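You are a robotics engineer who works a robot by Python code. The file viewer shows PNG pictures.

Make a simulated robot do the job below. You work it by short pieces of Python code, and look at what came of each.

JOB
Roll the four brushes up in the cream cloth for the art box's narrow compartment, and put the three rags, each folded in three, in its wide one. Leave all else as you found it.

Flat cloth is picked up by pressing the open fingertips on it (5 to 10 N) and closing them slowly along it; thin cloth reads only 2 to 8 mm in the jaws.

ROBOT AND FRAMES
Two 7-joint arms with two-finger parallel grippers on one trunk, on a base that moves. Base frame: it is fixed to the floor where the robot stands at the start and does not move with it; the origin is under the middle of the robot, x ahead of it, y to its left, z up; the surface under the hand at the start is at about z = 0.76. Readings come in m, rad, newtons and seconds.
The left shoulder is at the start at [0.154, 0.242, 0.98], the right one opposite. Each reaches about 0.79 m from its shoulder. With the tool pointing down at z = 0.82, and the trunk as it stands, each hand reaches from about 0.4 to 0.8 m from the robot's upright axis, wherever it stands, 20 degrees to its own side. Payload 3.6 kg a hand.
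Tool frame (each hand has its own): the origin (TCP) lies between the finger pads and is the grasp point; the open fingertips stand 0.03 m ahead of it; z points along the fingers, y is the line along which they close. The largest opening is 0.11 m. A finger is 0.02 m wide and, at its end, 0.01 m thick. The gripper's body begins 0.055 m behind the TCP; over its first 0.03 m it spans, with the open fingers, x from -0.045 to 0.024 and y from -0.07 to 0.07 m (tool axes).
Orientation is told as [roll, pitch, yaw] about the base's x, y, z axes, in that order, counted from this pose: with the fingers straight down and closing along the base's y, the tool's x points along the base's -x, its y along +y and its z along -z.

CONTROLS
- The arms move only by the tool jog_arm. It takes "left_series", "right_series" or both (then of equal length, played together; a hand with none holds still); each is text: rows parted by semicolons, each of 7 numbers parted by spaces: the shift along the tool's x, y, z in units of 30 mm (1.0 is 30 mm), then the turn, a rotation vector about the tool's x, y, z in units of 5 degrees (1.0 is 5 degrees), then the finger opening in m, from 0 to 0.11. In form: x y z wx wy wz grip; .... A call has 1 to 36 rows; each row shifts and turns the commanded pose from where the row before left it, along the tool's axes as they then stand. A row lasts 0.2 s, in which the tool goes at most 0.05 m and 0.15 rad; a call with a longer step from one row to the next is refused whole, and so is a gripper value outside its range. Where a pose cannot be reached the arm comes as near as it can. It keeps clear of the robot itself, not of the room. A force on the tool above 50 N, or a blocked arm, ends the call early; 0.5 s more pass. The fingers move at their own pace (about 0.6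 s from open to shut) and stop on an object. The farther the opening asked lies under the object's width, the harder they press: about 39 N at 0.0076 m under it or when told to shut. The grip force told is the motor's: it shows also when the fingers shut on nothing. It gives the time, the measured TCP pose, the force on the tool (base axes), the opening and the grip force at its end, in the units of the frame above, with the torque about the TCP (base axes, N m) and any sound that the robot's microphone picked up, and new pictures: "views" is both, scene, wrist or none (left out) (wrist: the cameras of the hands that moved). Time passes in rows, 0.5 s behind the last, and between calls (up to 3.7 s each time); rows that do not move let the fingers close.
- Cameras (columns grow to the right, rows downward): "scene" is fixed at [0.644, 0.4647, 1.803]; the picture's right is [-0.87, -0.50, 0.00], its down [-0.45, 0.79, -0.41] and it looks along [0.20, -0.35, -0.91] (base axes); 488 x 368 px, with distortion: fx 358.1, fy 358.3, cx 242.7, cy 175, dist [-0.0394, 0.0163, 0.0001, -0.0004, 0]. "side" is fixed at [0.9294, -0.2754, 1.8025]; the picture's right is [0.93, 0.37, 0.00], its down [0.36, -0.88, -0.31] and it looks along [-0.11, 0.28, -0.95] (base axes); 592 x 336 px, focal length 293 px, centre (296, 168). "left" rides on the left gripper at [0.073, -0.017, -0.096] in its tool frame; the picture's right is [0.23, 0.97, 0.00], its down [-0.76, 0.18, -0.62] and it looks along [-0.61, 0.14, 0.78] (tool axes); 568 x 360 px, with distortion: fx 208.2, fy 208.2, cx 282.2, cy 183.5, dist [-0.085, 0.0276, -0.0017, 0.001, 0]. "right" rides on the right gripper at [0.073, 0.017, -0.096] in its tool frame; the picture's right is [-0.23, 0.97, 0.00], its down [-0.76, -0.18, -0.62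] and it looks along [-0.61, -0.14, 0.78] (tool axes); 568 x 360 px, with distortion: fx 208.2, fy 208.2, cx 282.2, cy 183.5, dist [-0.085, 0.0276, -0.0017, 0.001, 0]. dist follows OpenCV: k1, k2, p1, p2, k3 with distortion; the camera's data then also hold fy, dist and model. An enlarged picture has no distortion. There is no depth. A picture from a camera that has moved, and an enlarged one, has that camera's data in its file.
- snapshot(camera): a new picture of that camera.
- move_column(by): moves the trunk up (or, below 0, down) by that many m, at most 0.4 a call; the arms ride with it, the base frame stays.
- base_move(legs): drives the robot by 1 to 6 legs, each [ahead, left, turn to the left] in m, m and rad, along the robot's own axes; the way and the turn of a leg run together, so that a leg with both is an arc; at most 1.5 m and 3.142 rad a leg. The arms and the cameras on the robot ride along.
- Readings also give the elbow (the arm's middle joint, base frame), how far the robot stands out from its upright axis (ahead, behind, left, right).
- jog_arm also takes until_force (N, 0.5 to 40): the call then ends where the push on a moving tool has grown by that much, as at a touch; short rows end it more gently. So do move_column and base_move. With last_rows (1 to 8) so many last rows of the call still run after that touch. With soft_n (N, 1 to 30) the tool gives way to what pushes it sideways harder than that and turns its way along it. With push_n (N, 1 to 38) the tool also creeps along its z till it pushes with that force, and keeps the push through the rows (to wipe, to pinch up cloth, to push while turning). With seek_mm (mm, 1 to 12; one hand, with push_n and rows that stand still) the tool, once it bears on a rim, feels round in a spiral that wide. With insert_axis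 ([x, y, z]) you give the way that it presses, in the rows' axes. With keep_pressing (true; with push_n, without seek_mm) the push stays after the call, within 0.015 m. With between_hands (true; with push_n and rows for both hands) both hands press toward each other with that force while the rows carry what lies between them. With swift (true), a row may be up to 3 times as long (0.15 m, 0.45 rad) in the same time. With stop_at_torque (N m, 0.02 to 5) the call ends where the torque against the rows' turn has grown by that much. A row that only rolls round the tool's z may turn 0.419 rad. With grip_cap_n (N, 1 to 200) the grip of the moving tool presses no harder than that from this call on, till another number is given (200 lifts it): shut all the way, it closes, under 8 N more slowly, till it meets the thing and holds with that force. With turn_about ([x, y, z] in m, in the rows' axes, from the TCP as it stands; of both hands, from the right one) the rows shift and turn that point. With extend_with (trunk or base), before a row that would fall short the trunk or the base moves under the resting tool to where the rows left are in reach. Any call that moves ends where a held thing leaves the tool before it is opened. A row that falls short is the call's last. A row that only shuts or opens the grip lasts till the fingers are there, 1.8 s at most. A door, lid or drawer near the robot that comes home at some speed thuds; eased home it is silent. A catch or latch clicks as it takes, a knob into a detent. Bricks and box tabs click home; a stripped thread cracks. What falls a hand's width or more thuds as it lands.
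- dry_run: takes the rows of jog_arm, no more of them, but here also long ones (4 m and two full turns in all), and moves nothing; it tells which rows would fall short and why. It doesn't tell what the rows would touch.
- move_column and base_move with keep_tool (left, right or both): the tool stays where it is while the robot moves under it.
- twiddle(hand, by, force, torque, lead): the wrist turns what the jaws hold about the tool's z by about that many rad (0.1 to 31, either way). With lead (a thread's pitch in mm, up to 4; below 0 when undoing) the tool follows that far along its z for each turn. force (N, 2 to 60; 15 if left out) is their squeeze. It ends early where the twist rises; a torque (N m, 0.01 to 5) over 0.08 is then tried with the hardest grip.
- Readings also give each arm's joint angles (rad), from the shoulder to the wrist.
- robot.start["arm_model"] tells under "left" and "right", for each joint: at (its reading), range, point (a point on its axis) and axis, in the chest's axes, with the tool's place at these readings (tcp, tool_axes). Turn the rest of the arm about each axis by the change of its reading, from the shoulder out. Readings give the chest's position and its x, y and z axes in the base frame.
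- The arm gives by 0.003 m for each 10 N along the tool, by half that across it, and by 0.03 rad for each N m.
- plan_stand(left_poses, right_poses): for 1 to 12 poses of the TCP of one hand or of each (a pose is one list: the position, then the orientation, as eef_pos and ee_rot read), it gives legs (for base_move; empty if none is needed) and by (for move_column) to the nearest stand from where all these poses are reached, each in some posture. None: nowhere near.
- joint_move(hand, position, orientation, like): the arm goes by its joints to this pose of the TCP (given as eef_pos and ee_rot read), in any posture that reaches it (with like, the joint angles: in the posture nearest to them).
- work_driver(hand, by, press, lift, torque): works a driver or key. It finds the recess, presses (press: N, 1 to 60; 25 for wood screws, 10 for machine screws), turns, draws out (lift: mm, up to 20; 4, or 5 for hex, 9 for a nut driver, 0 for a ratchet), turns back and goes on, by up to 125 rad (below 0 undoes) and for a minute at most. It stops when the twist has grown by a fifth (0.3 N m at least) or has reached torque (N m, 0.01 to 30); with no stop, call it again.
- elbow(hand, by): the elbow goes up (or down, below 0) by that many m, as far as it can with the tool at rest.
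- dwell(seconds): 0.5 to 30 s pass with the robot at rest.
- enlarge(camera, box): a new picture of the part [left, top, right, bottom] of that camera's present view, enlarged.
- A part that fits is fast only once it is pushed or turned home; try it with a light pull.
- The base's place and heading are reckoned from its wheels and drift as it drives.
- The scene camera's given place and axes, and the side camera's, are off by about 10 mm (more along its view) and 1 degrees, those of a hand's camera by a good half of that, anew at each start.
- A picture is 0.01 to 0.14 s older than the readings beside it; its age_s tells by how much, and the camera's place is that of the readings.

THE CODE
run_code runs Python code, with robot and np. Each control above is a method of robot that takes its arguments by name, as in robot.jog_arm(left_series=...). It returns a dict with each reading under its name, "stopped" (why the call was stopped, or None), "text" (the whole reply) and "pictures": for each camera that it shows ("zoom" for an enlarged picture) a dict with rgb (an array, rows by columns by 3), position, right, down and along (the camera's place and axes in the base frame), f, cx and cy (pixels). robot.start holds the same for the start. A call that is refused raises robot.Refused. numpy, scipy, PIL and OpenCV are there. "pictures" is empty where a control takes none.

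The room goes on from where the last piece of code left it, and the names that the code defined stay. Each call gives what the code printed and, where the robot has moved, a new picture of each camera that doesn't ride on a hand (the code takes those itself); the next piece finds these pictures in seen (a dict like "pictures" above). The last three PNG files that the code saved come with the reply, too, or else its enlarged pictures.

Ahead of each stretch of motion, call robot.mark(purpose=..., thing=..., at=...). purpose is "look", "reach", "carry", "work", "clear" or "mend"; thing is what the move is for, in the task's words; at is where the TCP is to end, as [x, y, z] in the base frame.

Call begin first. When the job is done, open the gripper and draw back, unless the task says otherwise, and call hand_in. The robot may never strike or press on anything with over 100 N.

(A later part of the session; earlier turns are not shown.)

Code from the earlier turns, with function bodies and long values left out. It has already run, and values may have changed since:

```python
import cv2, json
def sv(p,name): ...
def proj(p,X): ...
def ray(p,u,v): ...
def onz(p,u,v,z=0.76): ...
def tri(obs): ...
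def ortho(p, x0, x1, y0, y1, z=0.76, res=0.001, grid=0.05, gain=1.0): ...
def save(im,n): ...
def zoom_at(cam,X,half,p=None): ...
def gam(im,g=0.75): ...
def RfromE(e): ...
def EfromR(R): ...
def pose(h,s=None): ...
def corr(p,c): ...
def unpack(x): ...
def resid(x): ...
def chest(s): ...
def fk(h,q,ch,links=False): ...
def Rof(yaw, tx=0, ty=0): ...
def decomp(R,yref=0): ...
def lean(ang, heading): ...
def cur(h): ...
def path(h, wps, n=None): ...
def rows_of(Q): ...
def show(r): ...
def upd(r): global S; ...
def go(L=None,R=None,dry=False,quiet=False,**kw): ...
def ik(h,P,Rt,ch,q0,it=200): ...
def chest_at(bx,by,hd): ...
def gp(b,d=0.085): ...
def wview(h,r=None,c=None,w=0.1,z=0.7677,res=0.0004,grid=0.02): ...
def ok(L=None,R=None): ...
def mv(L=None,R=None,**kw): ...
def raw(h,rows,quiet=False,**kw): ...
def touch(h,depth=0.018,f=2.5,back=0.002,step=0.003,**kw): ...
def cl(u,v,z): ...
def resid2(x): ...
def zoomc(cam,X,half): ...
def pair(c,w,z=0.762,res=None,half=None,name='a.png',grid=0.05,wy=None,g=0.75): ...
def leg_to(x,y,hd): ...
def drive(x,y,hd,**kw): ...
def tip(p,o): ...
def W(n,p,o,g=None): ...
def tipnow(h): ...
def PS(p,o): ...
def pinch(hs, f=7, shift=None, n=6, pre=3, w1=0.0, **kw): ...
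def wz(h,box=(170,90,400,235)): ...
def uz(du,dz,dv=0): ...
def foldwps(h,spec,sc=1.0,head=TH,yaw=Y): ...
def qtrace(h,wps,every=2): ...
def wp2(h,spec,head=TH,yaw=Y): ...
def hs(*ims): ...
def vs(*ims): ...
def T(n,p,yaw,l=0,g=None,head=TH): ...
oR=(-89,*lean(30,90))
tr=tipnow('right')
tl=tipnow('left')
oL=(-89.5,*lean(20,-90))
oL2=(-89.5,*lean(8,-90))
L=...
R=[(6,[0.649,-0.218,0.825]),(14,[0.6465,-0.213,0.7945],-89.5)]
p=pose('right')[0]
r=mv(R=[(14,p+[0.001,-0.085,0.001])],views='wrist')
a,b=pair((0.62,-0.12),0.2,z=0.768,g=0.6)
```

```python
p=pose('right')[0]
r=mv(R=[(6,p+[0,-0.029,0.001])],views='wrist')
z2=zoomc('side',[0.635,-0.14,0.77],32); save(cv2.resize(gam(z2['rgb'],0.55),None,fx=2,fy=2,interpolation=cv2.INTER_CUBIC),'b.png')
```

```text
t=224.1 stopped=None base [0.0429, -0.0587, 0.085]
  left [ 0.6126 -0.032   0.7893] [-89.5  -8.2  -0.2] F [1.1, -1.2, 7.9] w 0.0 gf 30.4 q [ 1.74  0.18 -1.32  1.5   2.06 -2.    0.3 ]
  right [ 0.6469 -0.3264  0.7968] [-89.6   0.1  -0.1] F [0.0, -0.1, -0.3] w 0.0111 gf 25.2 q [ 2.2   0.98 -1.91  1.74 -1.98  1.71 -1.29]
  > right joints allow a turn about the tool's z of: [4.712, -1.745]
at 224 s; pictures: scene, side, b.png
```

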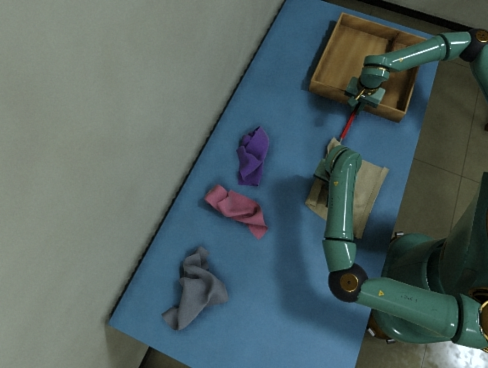

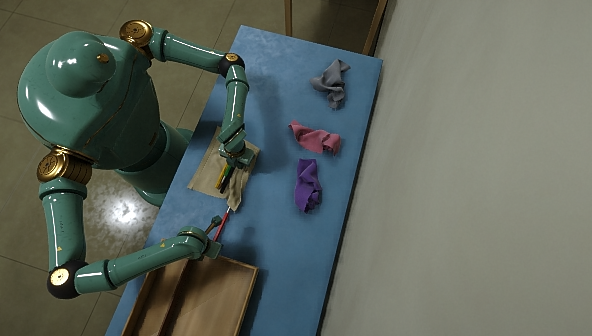

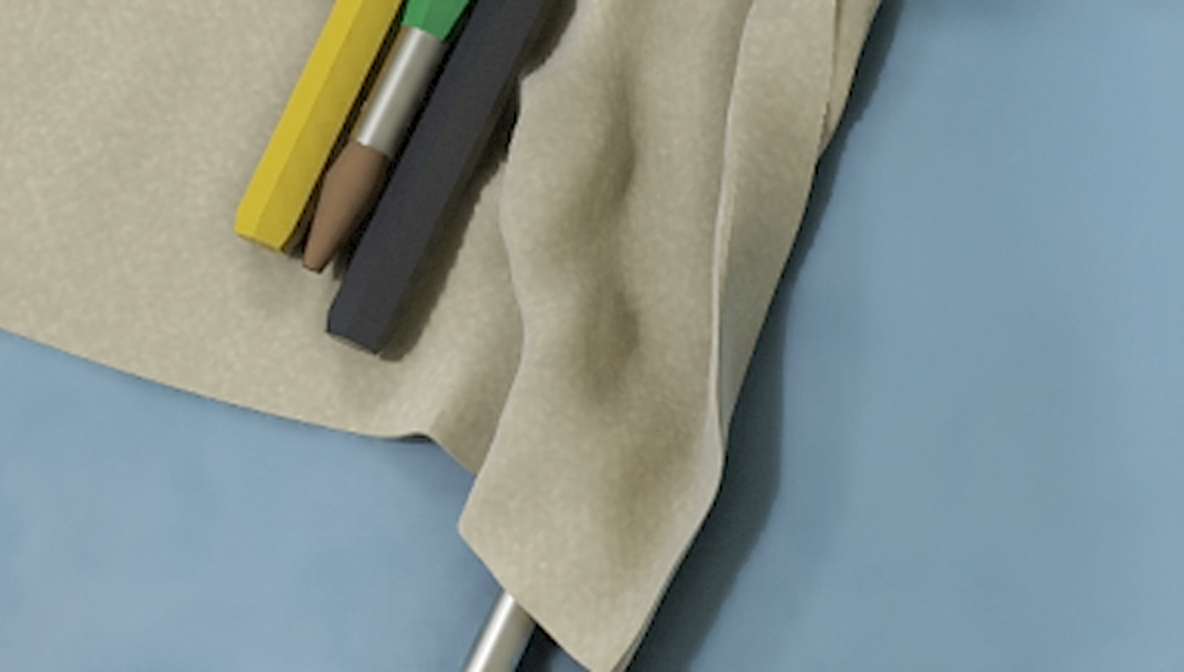

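```python
p=pose('right')[0]; pl=pose('left')[0]
R=[(5,p+[0.008,0.0,0.003],-104),(9,p+[0.004,0.02,0.055],-104),(17,[0.575,-0.135,0.845],-89.6),(21,[0.5725,-0.125,0.818])]
L=[(5,pl),(8,pl+[0,0.008,0.04]),(17,[0.64,0.15,0.86],-88,0.03)]
r=mv(L=L,R=R,views='wrist')
b,pb=wview('right',z=0.772,w=0.09); save(hs(b,gam(pb['rgb'])),'b.png')
a,b=pair((0.59,-0.06),0.17,z=0.77,g=0.6)
```

```text
t=228.8 stopped=None base [0.0429, -0.0587, 0.085]
  left [0.6406 0.1503 0.8574] [-88.3  -0.1   0.1] F [0.2, -0.5, 0.2] w 0.0289 gf 0.0 q [ 1.92  0.54 -1.33  1.54  2.35 -2.26  0.18]
  right [ 0.5718 -0.1254  0.8176] [-89.5   0.   -0.1] F [-0.1, -0.1, -0.1] w 0.0111 gf 25.5 q [ 2.16  0.56 -1.75  1.93 -1.96  1.74 -0.69]
  > left joints allow a turn about the tool's z of: [3.491, -3.491] | right joints allow a turn about the tool's z of: [4.189, -2.269]
at 229 s; pictures: scene, side, b.png, a.png
```

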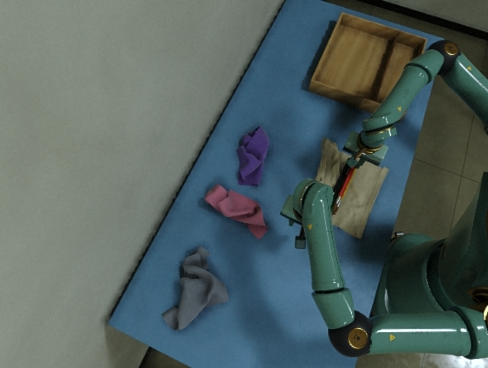

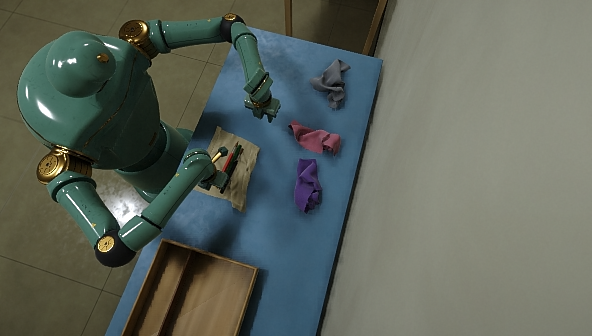

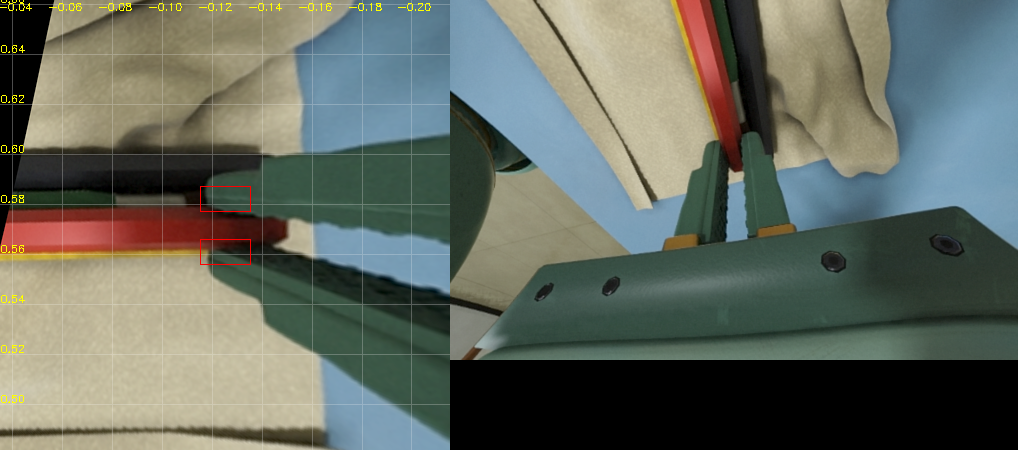

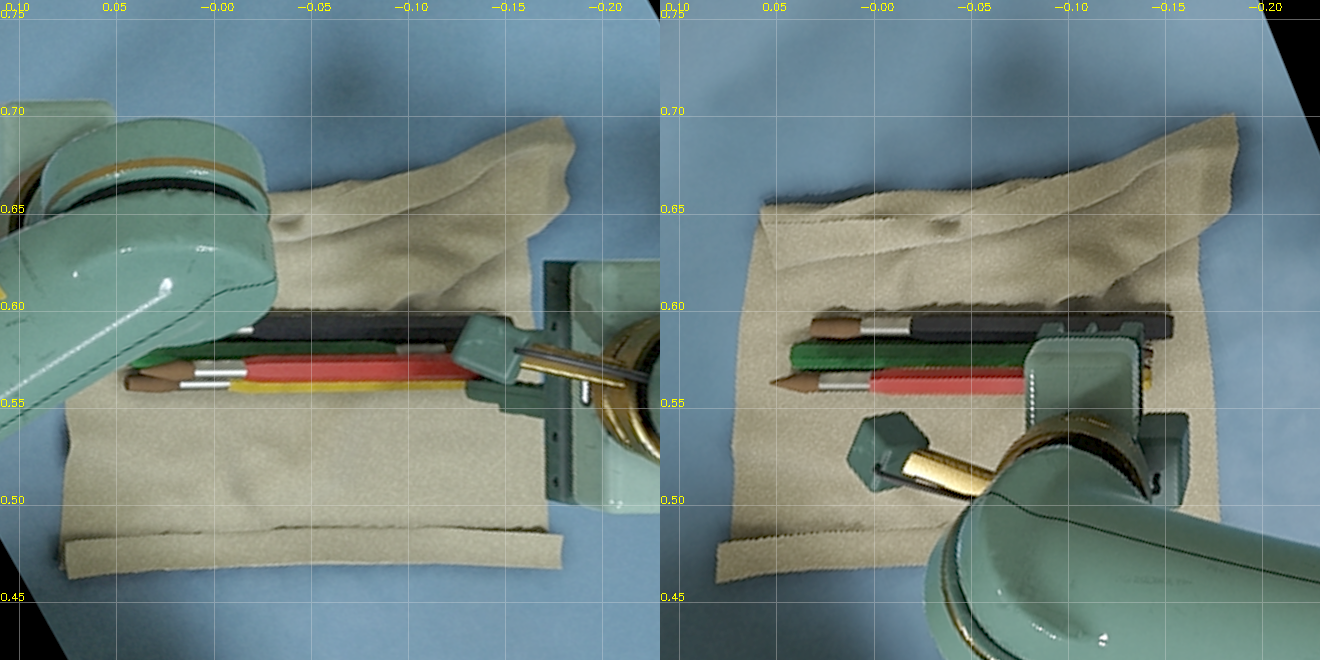

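```python
mv(R=[(3,[0.5735,-0.13,0.811])])
r=touch('right',depth=0.012,f=1.8,back=0.001,step=0.002)
p=pose('right')[0]
r=mv(R=[(2,p,None,0.02),(3,p),(6,p+[0.003,-0.005,0.035]),(13,[0.68,-0.215,0.865],-86,0.035)],L=[(6,pose('left')[0]),(13,[0.635,0.185,0.865])],views='wrist')
a,b=pair((0.60,-0.06),0.16,z=0.765,g=0.6)
z2=zoomc('side',[0.66,-0.06,0.77],50); save(cv2.resize(gam(z2['rgb'],0.6),None,fx=2,fy=2,interpolation=cv2.INTER_CUBIC),'b.png')
z2=zoomc('scene',[0.66,-0.06,0.77],44); save(cv2.resize(gam(z2['rgb'],0.6),None,fx=2,fy=2,interpolation=cv2.INTER_CUBIC),'c.png')
```

```text
t=229.8 stopped=None base [0.0429, -0.0587, 0.085]
  left [0.6406 0.1502 0.8573] [-88.3  -0.1   0.1] F [0.2, -0.5, 0.2] w 0.0289 gf 0.2 q [ 1.92  0.54 -1.33  1.54  2.35 -2.26  0.18]
  right [ 0.5739 -0.1302  0.8107] [-89.5   0.   -0.1] F [-0.1, 0.0, -0.3] w 0.0111 gf 25.3 q [ 2.15  0.58 -1.76  1.93 -1.97  1.73 -0.69]
  > right joints allow a turn about the tool's z of: [4.189, -2.269]
t=231.5 stopped=None base [0.0429, -0.0587, 0.085]
  left [0.6406 0.1503 0.8573] [-88.3  -0.1   0.1] F [0.3, -0.5, 0.1] w 0.0289 gf 0.0 q [ 1.92  0.54 -1.33  1.54  2.35 -2.26  0.18]
  right [ 0.5738 -0.13    0.806 ] [-89.4   0.3  -0.1] F [-0.2, -0.1, -0.2] w 0.0111 gf 26.2 q [ 2.14  0.58 -1.76  1.93 -1.98  1.72 -0.69]
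  > right joints allow a turn about the tool's z of: [4.189, -2.269] | a touch in row 5; it went on from row 7
t=235.0 stopped=None base [0.0429, -0.0587, 0.085]
  left [0.6347 0.1853 0.8652] [-88.3  -0.1  -0. ] F [0.2, -0.5, 0.1] w 0.0289 gf 0.2 q [ 1.93  0.63 -1.32  1.58  2.38 -2.28  0.15]
  right [ 0.6802 -0.215   0.8657] [-86.3  -0.5   0.3] F [-0.1, 0.1, -0.2] w 0.0348 gf 0.2 q [ 2.28  0.63 -1.85  1.52 -1.88  1.84 -1.29]
  > left joints allow a turn about the tool's z of: [3.491, -3.665] | right joints allow a turn about the tool's z of: [4.712, -1.745]
at 235 s; pictures: scene, side, a.png, b.png, c.png
```

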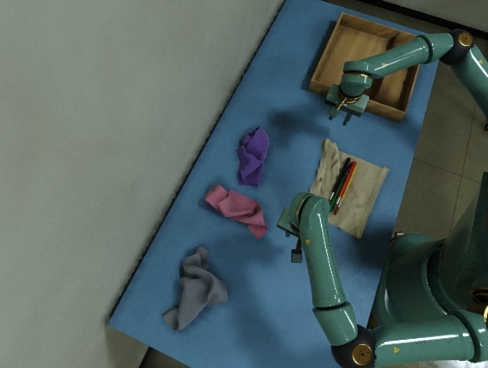

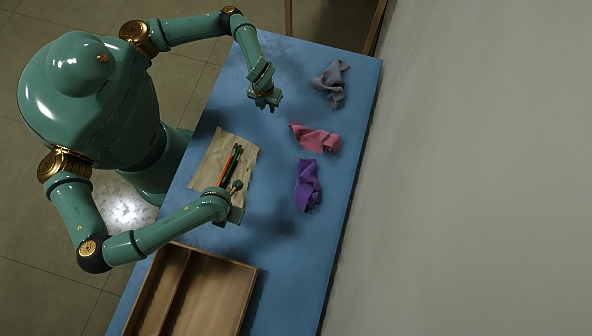

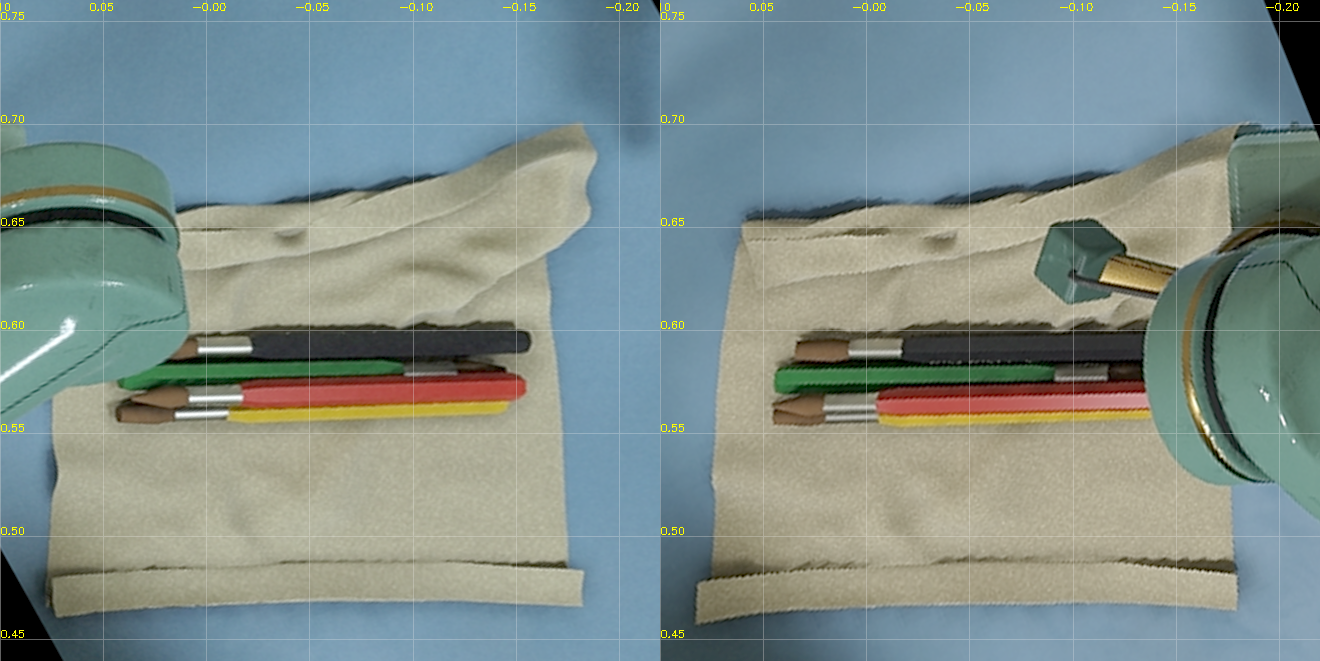

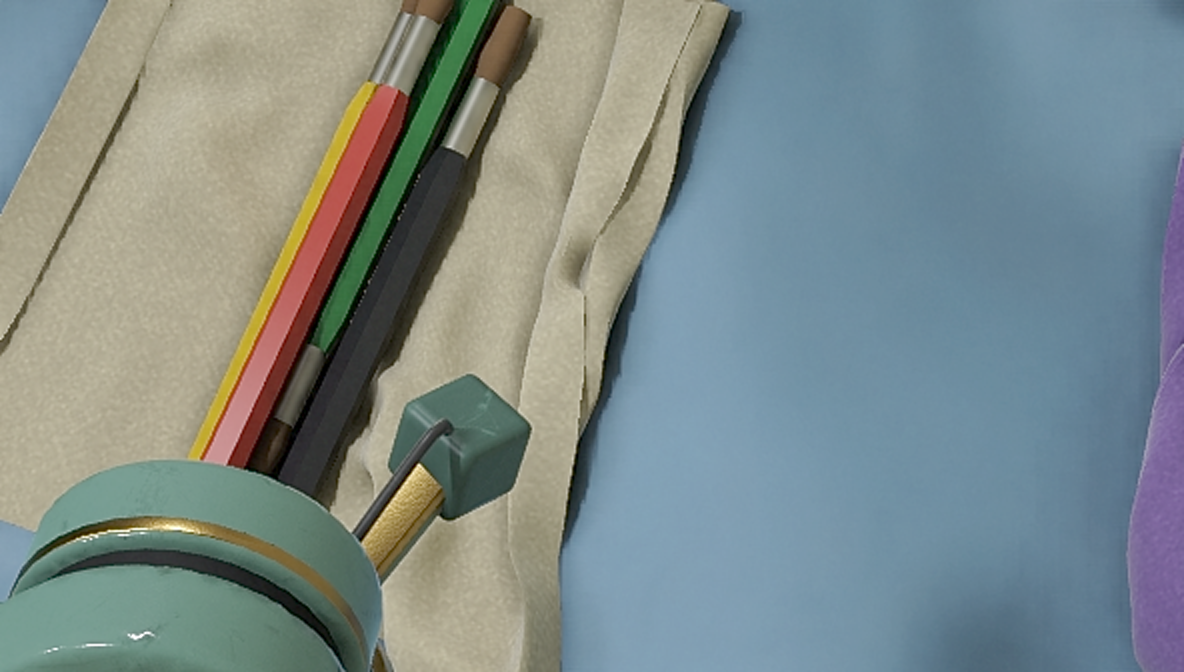

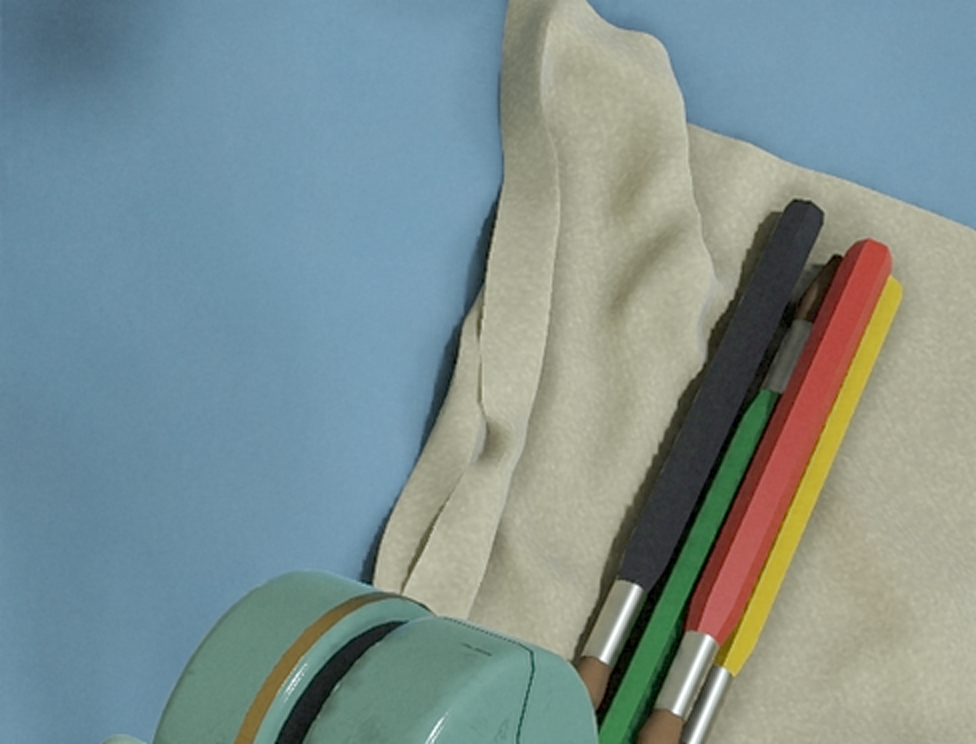

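```python
robot.mark(purpose='reach',thing='cream cloth',at=[0.697,-0.15,0.794])
r=mv(R=[(12,[0.697,-0.15,0.825],-156,0.03)],views='wrist')
b,pb=wview('right',z=0.763,w=0.07,res=0.0003); save(hs(b,gam(pb['rgb'])),'b.png')
save(hs(wz('right',(200,60,400,186)),wz('left',(180,120,380,246))),'a.png')
```

```text
too fast right 0.009722810881787712 0.15068356862167018
Traceback (most recent call last):
  File "code69", line 3, in <module>
    r=mv(R=[(12,[0.697,-0.15,0.825],-156,0.03)],views='wrist')
  File "code12", line 12, in mv
    if not ok(L,R): raise RuntimeError('not in reach')
                    ^^^^^^^^^^^^^^^^^^^^^^^^^^^^^^^^^^
RuntimeError: not in reach
at 235 s; pictures: none, as the robot has not moved
```

```python
def stretch(L,R):
    for k in np.arange(1,2.5,0.04):
        def sc(w):
            if not w: return w
            out=[];last=0
            for x in w:
                n=max(last+1,int(round(x[0]*k))); last=n; out.append((n,*x[1:]))
            return out
        L2,R2=sc(L),sc(R); n=max([w[-1][0] for w in (L2,R2) if w]); good=True
        for h,w in (('left',L2),('right',R2)):
            if w:
                _,ms,mr=rows_of(path(h,w,n))
                if ms>0.0495 or mr>0.148: good=False
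        if good: return L2,R2
    return L,R
def mv(L=None,R=None,**kw):
    L,R=stretch(L,R)
    if not ok(L,R): raise RuntimeError('not in reach')
    r=go(L,R,**kw)
    if r['stopped'] or 'out of reach' in r['text']: 
        if 'until_force' not in kw: raise RuntimeError('stopped: '+str(r['stopped']))
    return r
r=mv(R=[(12,[0.697,-0.15,0.825],-156,0.03)],views='wrist')
b,pb=wview('right',z=0.763,w=0.07,res=0.0003); save(hs(b,gam(pb['rgb'])),'b.png')
save(hs(wz('right',(200,90,400,216)),wz('left',(180,120,380,246))),'a.png')
```

```text
t=238.1 stopped=None base [0.0429, -0.0587, 0.085]
  left [0.6348 0.1852 0.8651] [-88.3  -0.1   0.1] F [0.0, -0.6, 0.0] w 0.0289 gf 0.0 q [ 1.93  0.63 -1.32  1.58  2.38 -2.28  0.15]
  right [ 0.6968 -0.1495  0.8257] [-155.6    0.2    0.1] F [0.0, -0.2, 0.0] w 0.0316 gf 0.0 q [ 2.11  0.46 -1.72  1.38 -1.99  1.83 -0.02]
  > right joints allow a turn about the tool's z of: [3.316, -2.967]
at 238 s; pictures: scene, side, b.png, a.png
```

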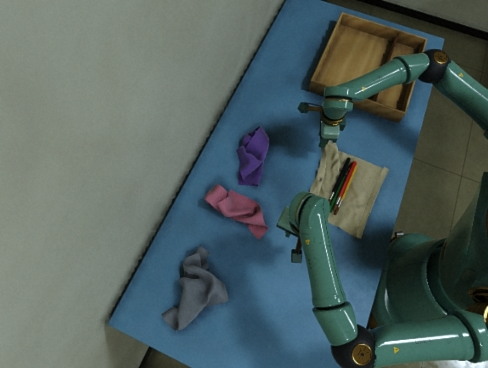

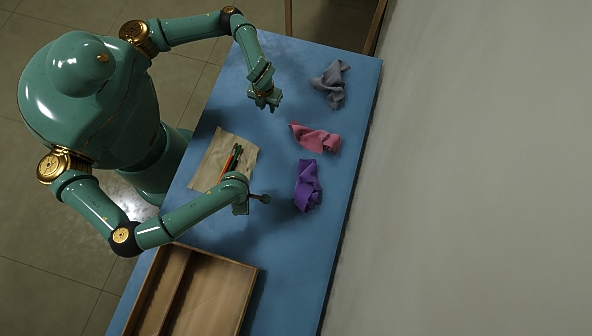

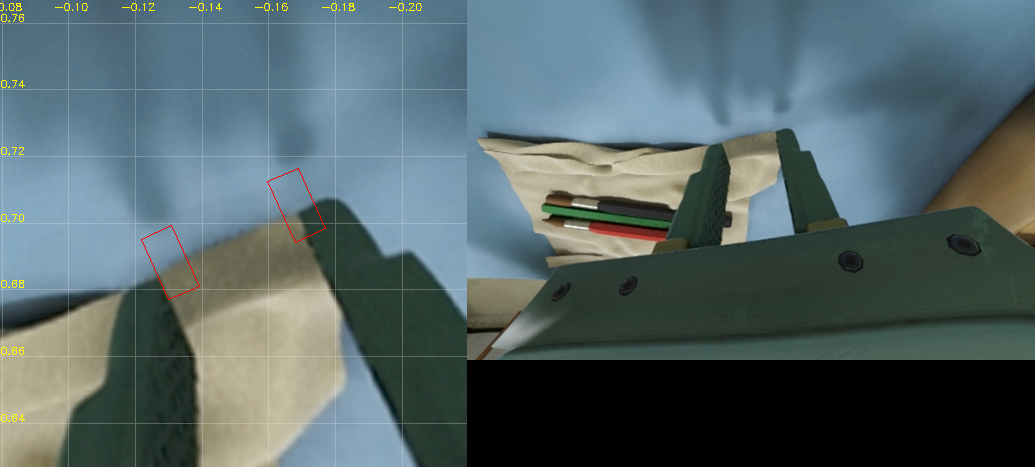

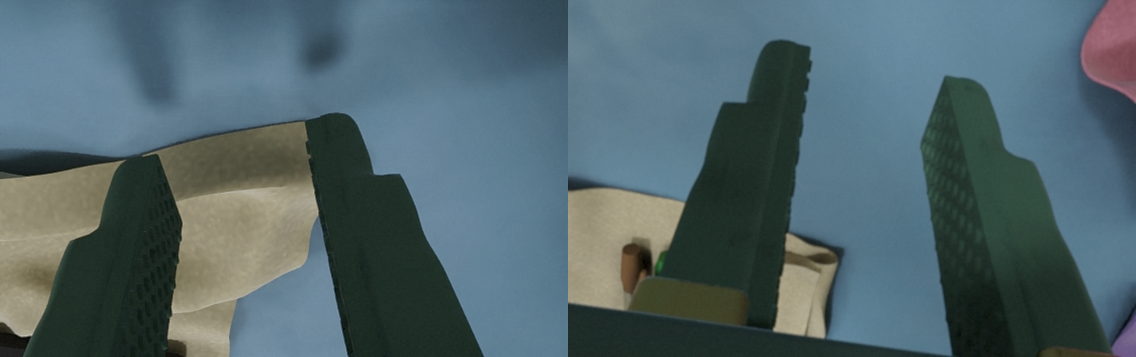

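```python
mv(R=[(5,[0.689,-0.150,0.7955])])
r=pinch(['right'],f=6,n=6,views='wrist')
save(wz('right'),'c.png')
t=tipnow('right')
r=mv(R=[T(4,t+[0.008,0.003,0.02],-162),T(9,t+[0.03,0.012,0.04],-172)],views='wrist')
save(hs(gam(r['pictures']['right']['rgb']),wz('left',(180,120,380,246))),'b.png')
a,b=pair((0.62,-0.06),0.16,z=0.765,g=0.6)
```

```text
t=239.5 stopped=None base [0.0429, -0.0587, 0.085]
  left [0.6348 0.1852 0.8651] [-88.3  -0.1   0.1] F [0.1, -0.6, -0.1] w 0.0289 gf 0.0 q [ 1.93  0.63 -1.32  1.58  2.38 -2.28  0.15]
  right [ 0.6887 -0.1497  0.795 ] [-155.6    0.2    0.2] F [0.3, -0.1, -0.1] w 0.0286 gf 0.2 q [ 2.05  0.48 -1.72  1.43 -2.02  1.78  0.04]
  > right joints allow a turn about the tool's z of: [3.316, -2.967]
t=243.1 stopped=None base [0.0429, -0.0587, 0.085]
  left [0.6345 0.1853 0.8652] [-88.3  -0.1  -0. ] F [0.1, -0.8, 0.0] w 0.0289 gf 0.0 q [ 1.93  0.63 -1.32  1.58  2.38 -2.28  0.15]
  right [ 0.6886 -0.1495  0.7935] [-155.8    0.2    0. ] F [0.2, -0.3, 6.2] w 0.0016 gf 38.5 q [ 2.05  0.48 -1.72  1.43 -2.02  1.77  0.05]
  > right joints allow a turn about the tool's z of: [3.316, -2.967]
t=245.2 stopped=None base [0.0429, -0.0587, 0.085]
  left [0.6348 0.1852 0.8652] [-88.3  -0.1   0.1] F [0.1, -0.7, -0.2] w 0.0289 gf 0.1 q [ 1.93  0.63 -1.32  1.58  2.38 -2.28  0.15]
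  right [ 0.7194 -0.1374  0.8309] [-171.9   -0.     0.1] F [-0.2, 0.0, -0.3] w 0.0016 gf 39.1 q [ 2.1   0.38 -1.71  1.22 -2.01  1.87  0.18]
  > right joints allow a turn about the tool's z of: [3.142, -3.142]
at 245 s; pictures: scene, side, c.png, b.png, a.png
```

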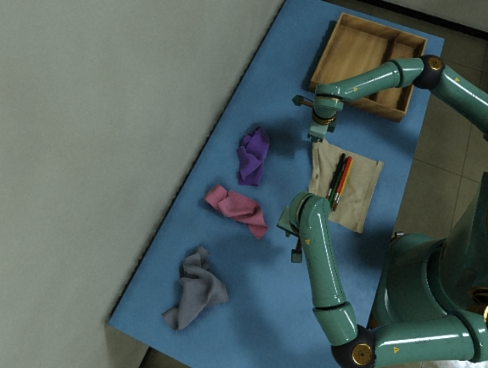

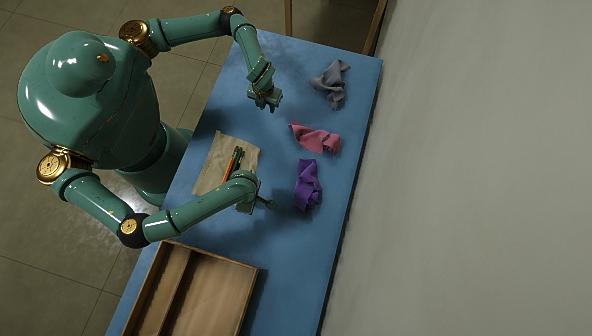

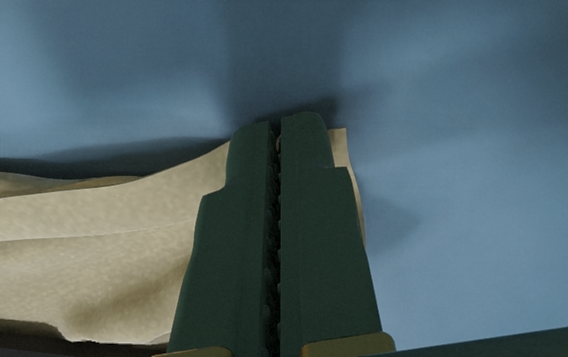

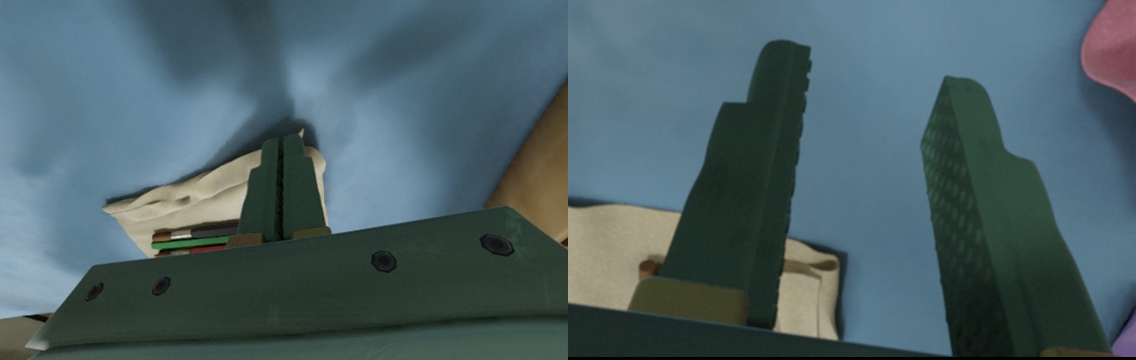

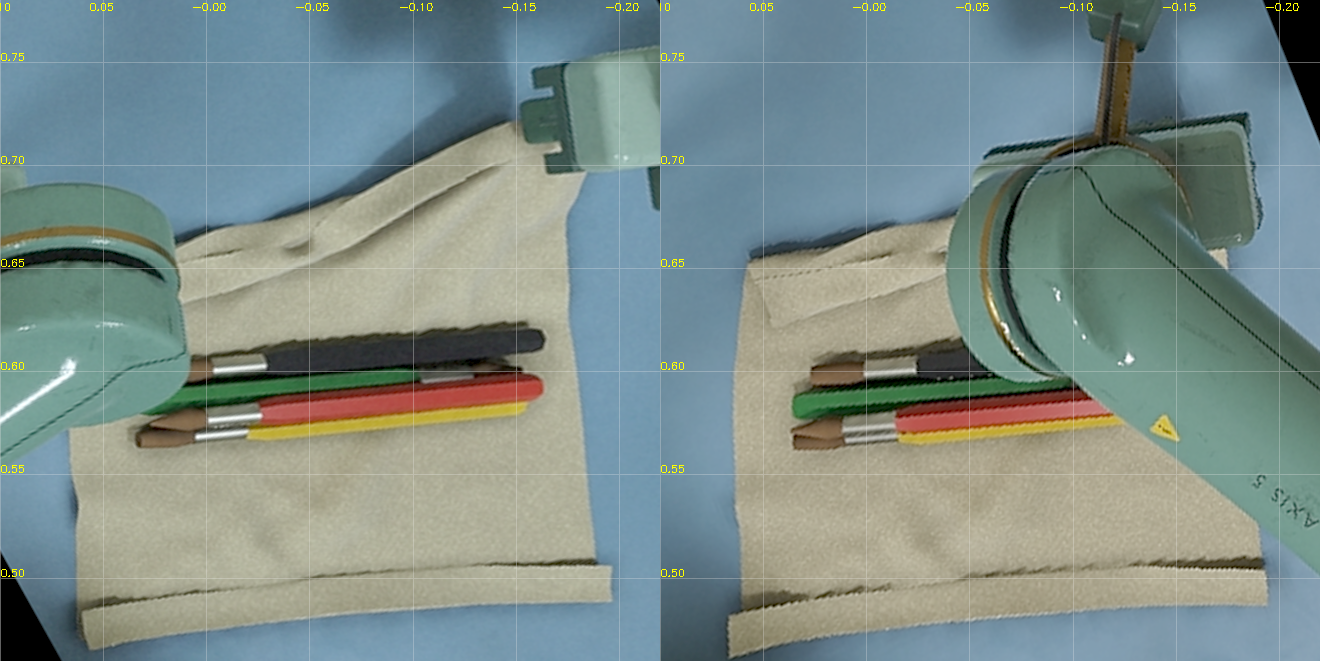

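```python
r=mv(L=[(14,[0.652,0.036,0.82],10,0.028)],views='wrist')
b,pb=wview('left',z=0.762,w=0.07,res=0.0003); save(hs(b,gam(pb['rgb'])),'b.png')
save(hs(wz('left',(200,90,400,216))),'a.png')
```

```text
t=249.4 stopped=None base [0.0429, -0.0587, 0.085]
  left [0.652  0.0368 0.8198] [10.  -0.2 -0.2] F [0.3, -0.5, 0.1] w 0.0289 gf 0.0 q [ 2.11  0.24 -1.73  1.37  2.3  -1.79  1.76]
  right [ 0.7192 -0.1372  0.8307] [-171.8   -0.     0.1] F [-0.3, 0.1, -0.2] w 0.0016 gf 39.0 q [ 2.1   0.38 -1.71  1.22 -2.01  1.87  0.18]
  > left joints allow a turn about the tool's z of: [5.236, -1.745]
at 249 s; pictures: scene, side, b.png, a.png
```

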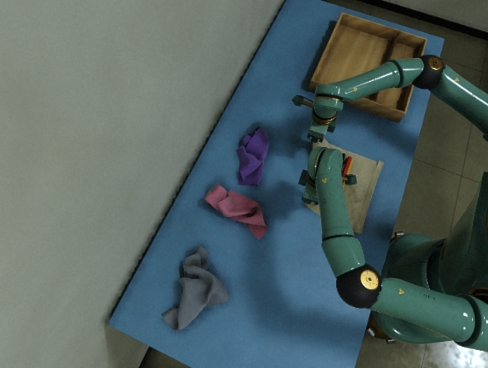

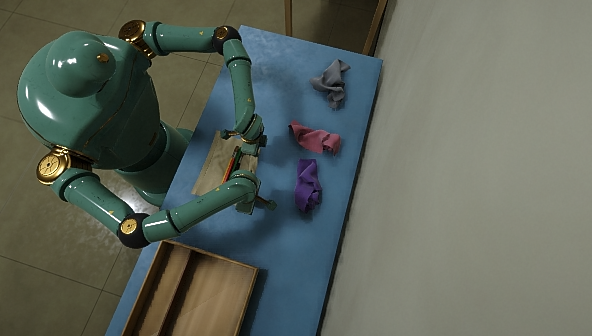

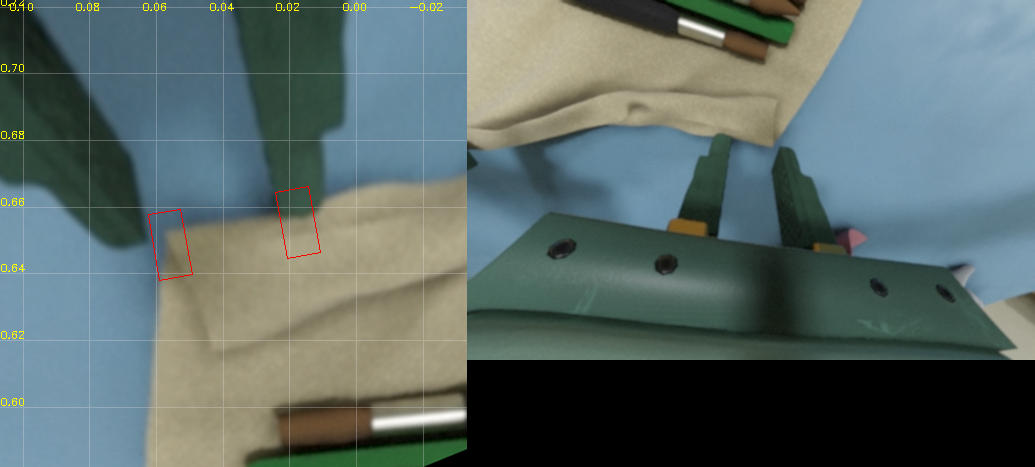

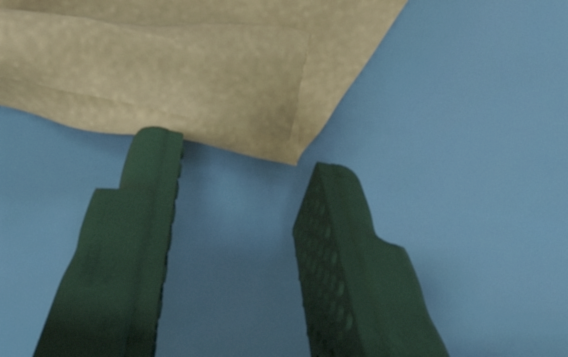

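```python
mv(L=[(5,[0.6555,0.027,0.7915])])
r=pinch(['left'],f=6,n=6,views='wrist')
save(wz('left'),'c.png')
zl_,zr_=0.757,0.762
L=[T(4,[0.646,0.026,zl_+0.033],9,4),T(9,[0.618,0.023,zl_+0.051],6,14),T(14,[0.588,0.021,zl_+0.046],3,25),T(20,[0.566,0.019,zl_+0.032],1,33)]
R=[T(4,[0.698,-0.141,zr_+0.072],-174,2),T(9,[0.644,-0.146,zr_+0.102],-179,8),T(14,[0.575,-0.152,zr_+0.088],-184,15),T(20,[0.527,-0.156,zr_+0.028],-188,22)]
qtrace('left',L,5); qtrace('right',R,5)
robot.mark(purpose='work',thing='cream cloth',at=list(L[-1][1]))
r=mv(L=L,R=R,views='wrist')
save(hs(gam(r['pictures']['left']['rgb']),gam(r['pictures']['right']['rgb'])),'b.png')
a,b=pair((0.58,-0.06),0.16,z=0.775,g=0.6)
```

```text
t=250.8 stopped=None base [0.0429, -0.0587, 0.085]
  left [0.6554 0.0265 0.7911] [ 9.9 -0.2 -0. ] F [0.4, -0.4, 0.3] w 0.0259 gf 0.1 q [ 2.05  0.21 -1.74  1.33  2.24 -1.74  1.74]
  right [ 0.7192 -0.1374  0.8307] [-171.8   -0.     0.1] F [-0.2, 0.2, -0.4] w 0.0016 gf 38.9 q [ 2.1   0.38 -1.71  1.22 -2.01  1.87  0.18]
  > left joints allow a turn about the tool's z of: [5.236, -1.745]
t=259.0 stopped=None base [0.0429, -0.0587, 0.085]
  left [0.6554 0.0261 0.7883] [ 9.9 -0.1 -0.2] F [0.5, -0.5, 5.7] w 0.0065 gf 11.9 q [ 2.05  0.2  -1.74  1.33  2.23 -1.74  1.74]
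  right [ 0.7189 -0.1374  0.8309] [-171.8   -0.     0.1] F [0.0, 0.2, -0.3] w 0.0016 gf 39.2 q [ 2.1   0.38 -1.71  1.22 -2.01  1.87  0.18]
  > left joints allow a turn about the tool's z of: [5.236, -1.745]
left 0 [ 2.04  0.2  -1.74  1.33  2.23 -1.74  1.73] 0.0 0.0
left 5 [ 2.13  0.26 -1.73  1.5   2.2  -1.73  1.83] 0.0001 0.0
left 10 [ 2.2   0.32 -1.76  1.81  2.   -1.66  2.01] 0.0 0.0
left 15 [ 2.24  0.32 -1.82  2.06  1.78 -1.66  2.24] 0.0 0.0
left 20 [ 2.25  0.29 -1.88  2.18  1.64 -1.7   2.42] 0.0 0.0
right 0 [ 2.1   0.37 -1.71  1.21 -2.01  1.87  0.17] 0.0 0.0
right 5 [ 2.18  0.47 -1.67  1.44 -2.03  1.91  0.34] 0.0002 0.0
right 10 [ 2.22  0.61 -1.61  1.82 -2.1   1.91  0.68] 0.0 0.0
right 15 [ 2.18  0.71 -1.57  2.21 -2.24  1.9   1.06] 0.0 0.0
right 20 [ 2.08  0.72 -1.66  2.45 -2.5   1.88  1.36] 0.0001 0.0
t=263.4 stopped=None base [0.0429, -0.0587, 0.085]
  left [0.5498 0.0171 0.811 ] [  1.1   3.1 -32.8] F [0.3, -0.5, 0.2] w 0.0019 gf 39.3 q [ 2.25  0.28 -1.89  2.18  1.64 -1.7   2.43]
  right [ 0.5157 -0.1568  0.8168] [-188.     2.   -22.1] F [0.1, 0.4, -0.2] w 0.0016 gf 38.7 q [ 2.07  0.73 -1.66  2.45 -2.51  1.89  1.36]
  > left joints allow a turn about the tool's z of: [5.411, -0.524] | right joints allow a turn about the tool's z of: [1.92, -5.061]
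at 263 s; pictures: scene, side, c.png, b.png, a.png
```

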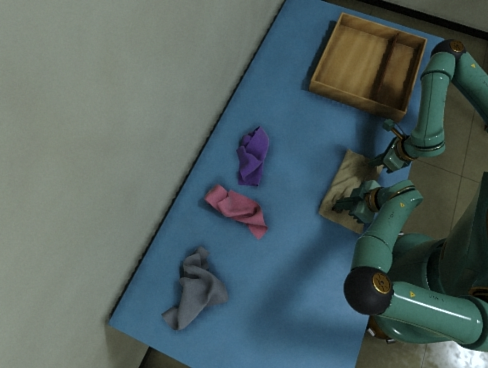

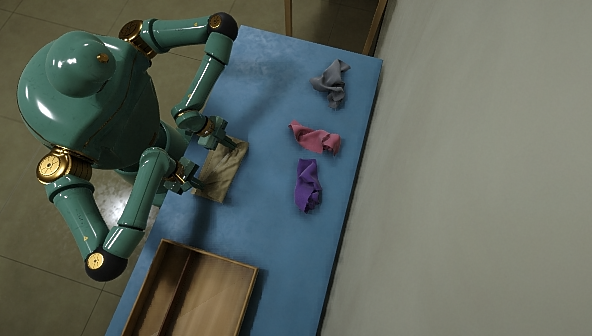

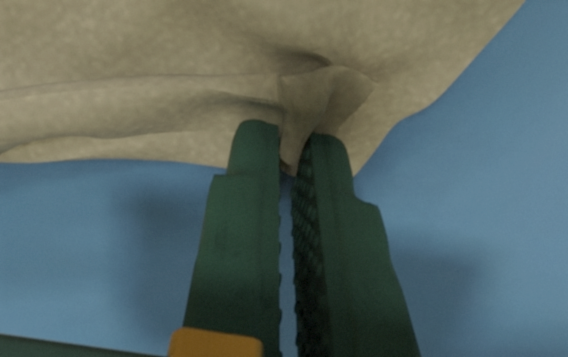

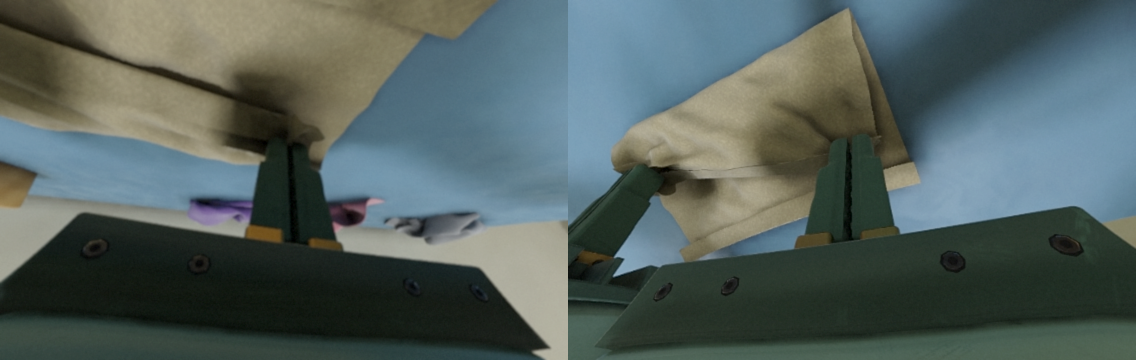

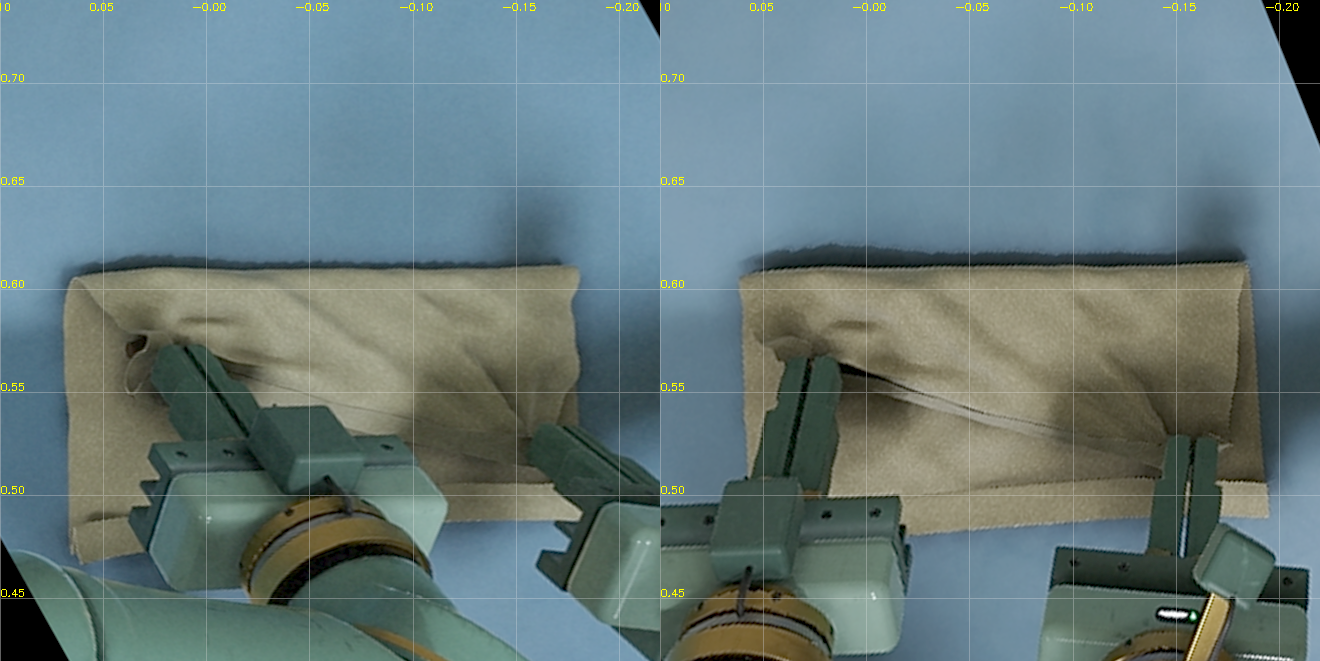

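```python
L=[T(4,[0.562,0.022,zl_+0.024],1,33),T(6,[0.561,0.024,zl_+0.025],1,33,0.025),T(10,[0.535,0.03,zl_+0.06],0,20,0.03),T(20,[0.50,0.12,zl_+0.10],-45,0,0.03)]
R=[T(4,[0.543,-0.156,zr_+0.012],-188,20),T(6,[0.543,-0.156,zr_+0.013],-188,20,0.025),T(10,[0.53,-0.16,zr_+0.055],-182,10,0.03),T(20,[0.52,-0.23,zr_+0.10],-135,0,0.03)]
r=mv(L=L,R=R,views='wrist')
save(hs(gam(r['pictures']['left']['rgb']),gam(r['pictures']['right']['rgb'])),'b.png')
a,b=pair((0.55,-0.06),0.16,z=0.768,g=0.6)
```

```text
t=267.9 stopped=None base [0.0429, -0.0587, 0.085]
  left [0.5    0.1207 0.8864] [-45.5  -0.2  -0.2] F [0.2, -0.3, -0.1] w 0.0289 gf 0.0 q [ 2.27  0.7  -1.61  2.12  2.48 -1.92  1.16]
  right [ 0.5199 -0.2303  0.8923] [-135.    -0.2   -0.2] F [-0.1, 0.1, -0.2] w 0.0284 gf 0.0 q [ 2.32  0.94 -1.65  2.21 -1.92  1.99 -0.09]
  > left joints allow a turn about the tool's z of: [4.712, -2.443] | right joints allow a turn about the tool's z of: [3.491, -2.967]
at 268 s; pictures: scene, side, b.png, a.png
```

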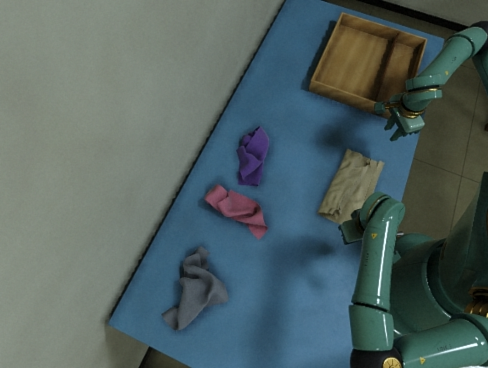

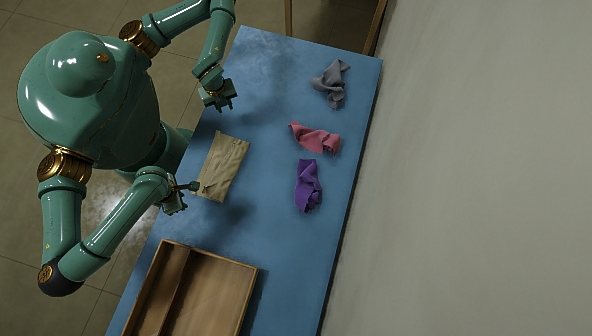

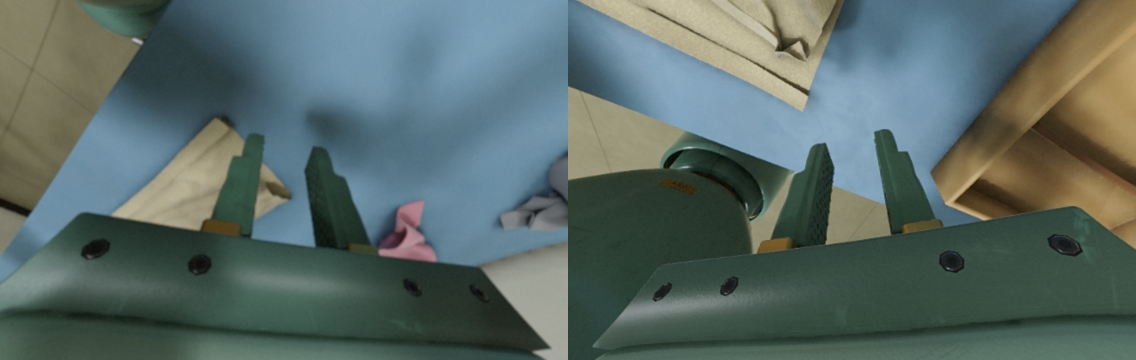

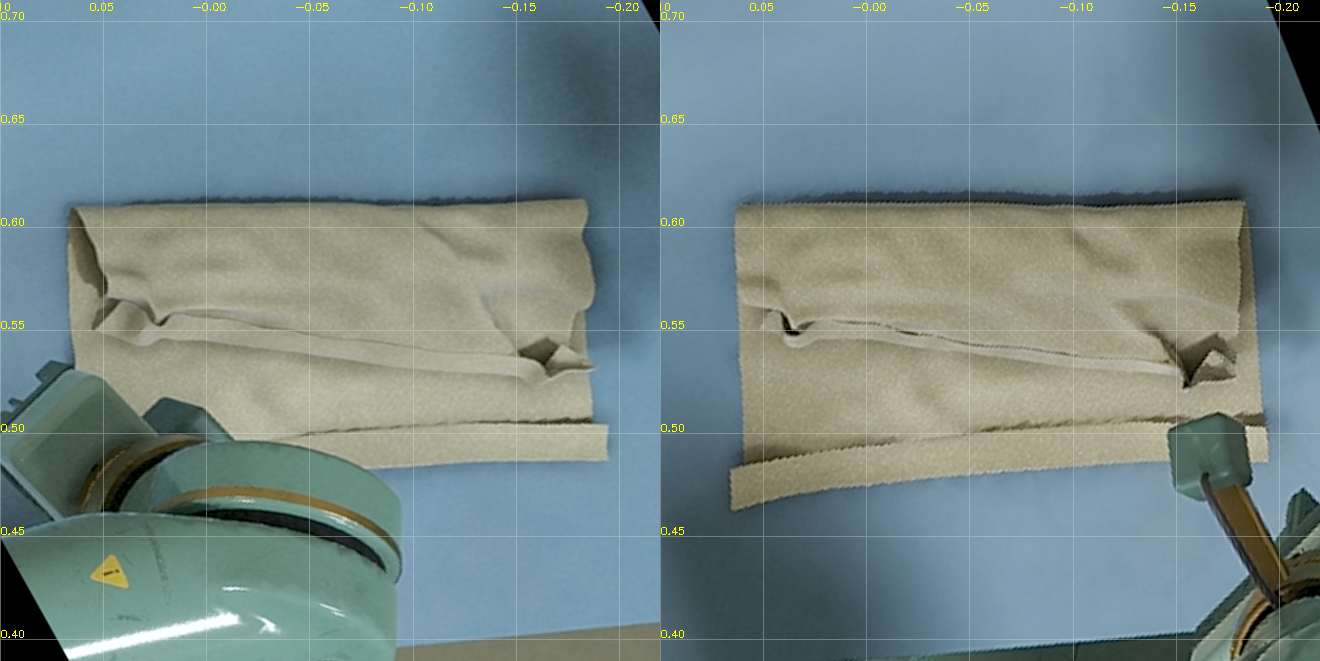

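```python
z=robot.enlarge(camera='left',box=[170,90,270,153])['pictures']['zoom']; save(cv2.resize(gam(z['rgb'],0.55),None,fx=2,fy=2,interpolation=cv2.INTER_CUBIC),'a.png')
z=robot.enlarge(camera='right',box=[170,50,280,120])['pictures']['zoom']; save(cv2.resize(gam(z['rgb'],0.7),None,fx=2,fy=2,interpolation=cv2.INTER_CUBIC),'b.png')
z1=zoomc('scene',[0.50,-0.17,0.77],20); z2=zoomc('side',[0.485,0.05,0.77],25)
save(hs(gam(z1['rgb'],0.6),gam(z2['rgb'],0.6)),'c.png')
```

```text
at 268 s; pictures: a.png, b.png, c.png
```

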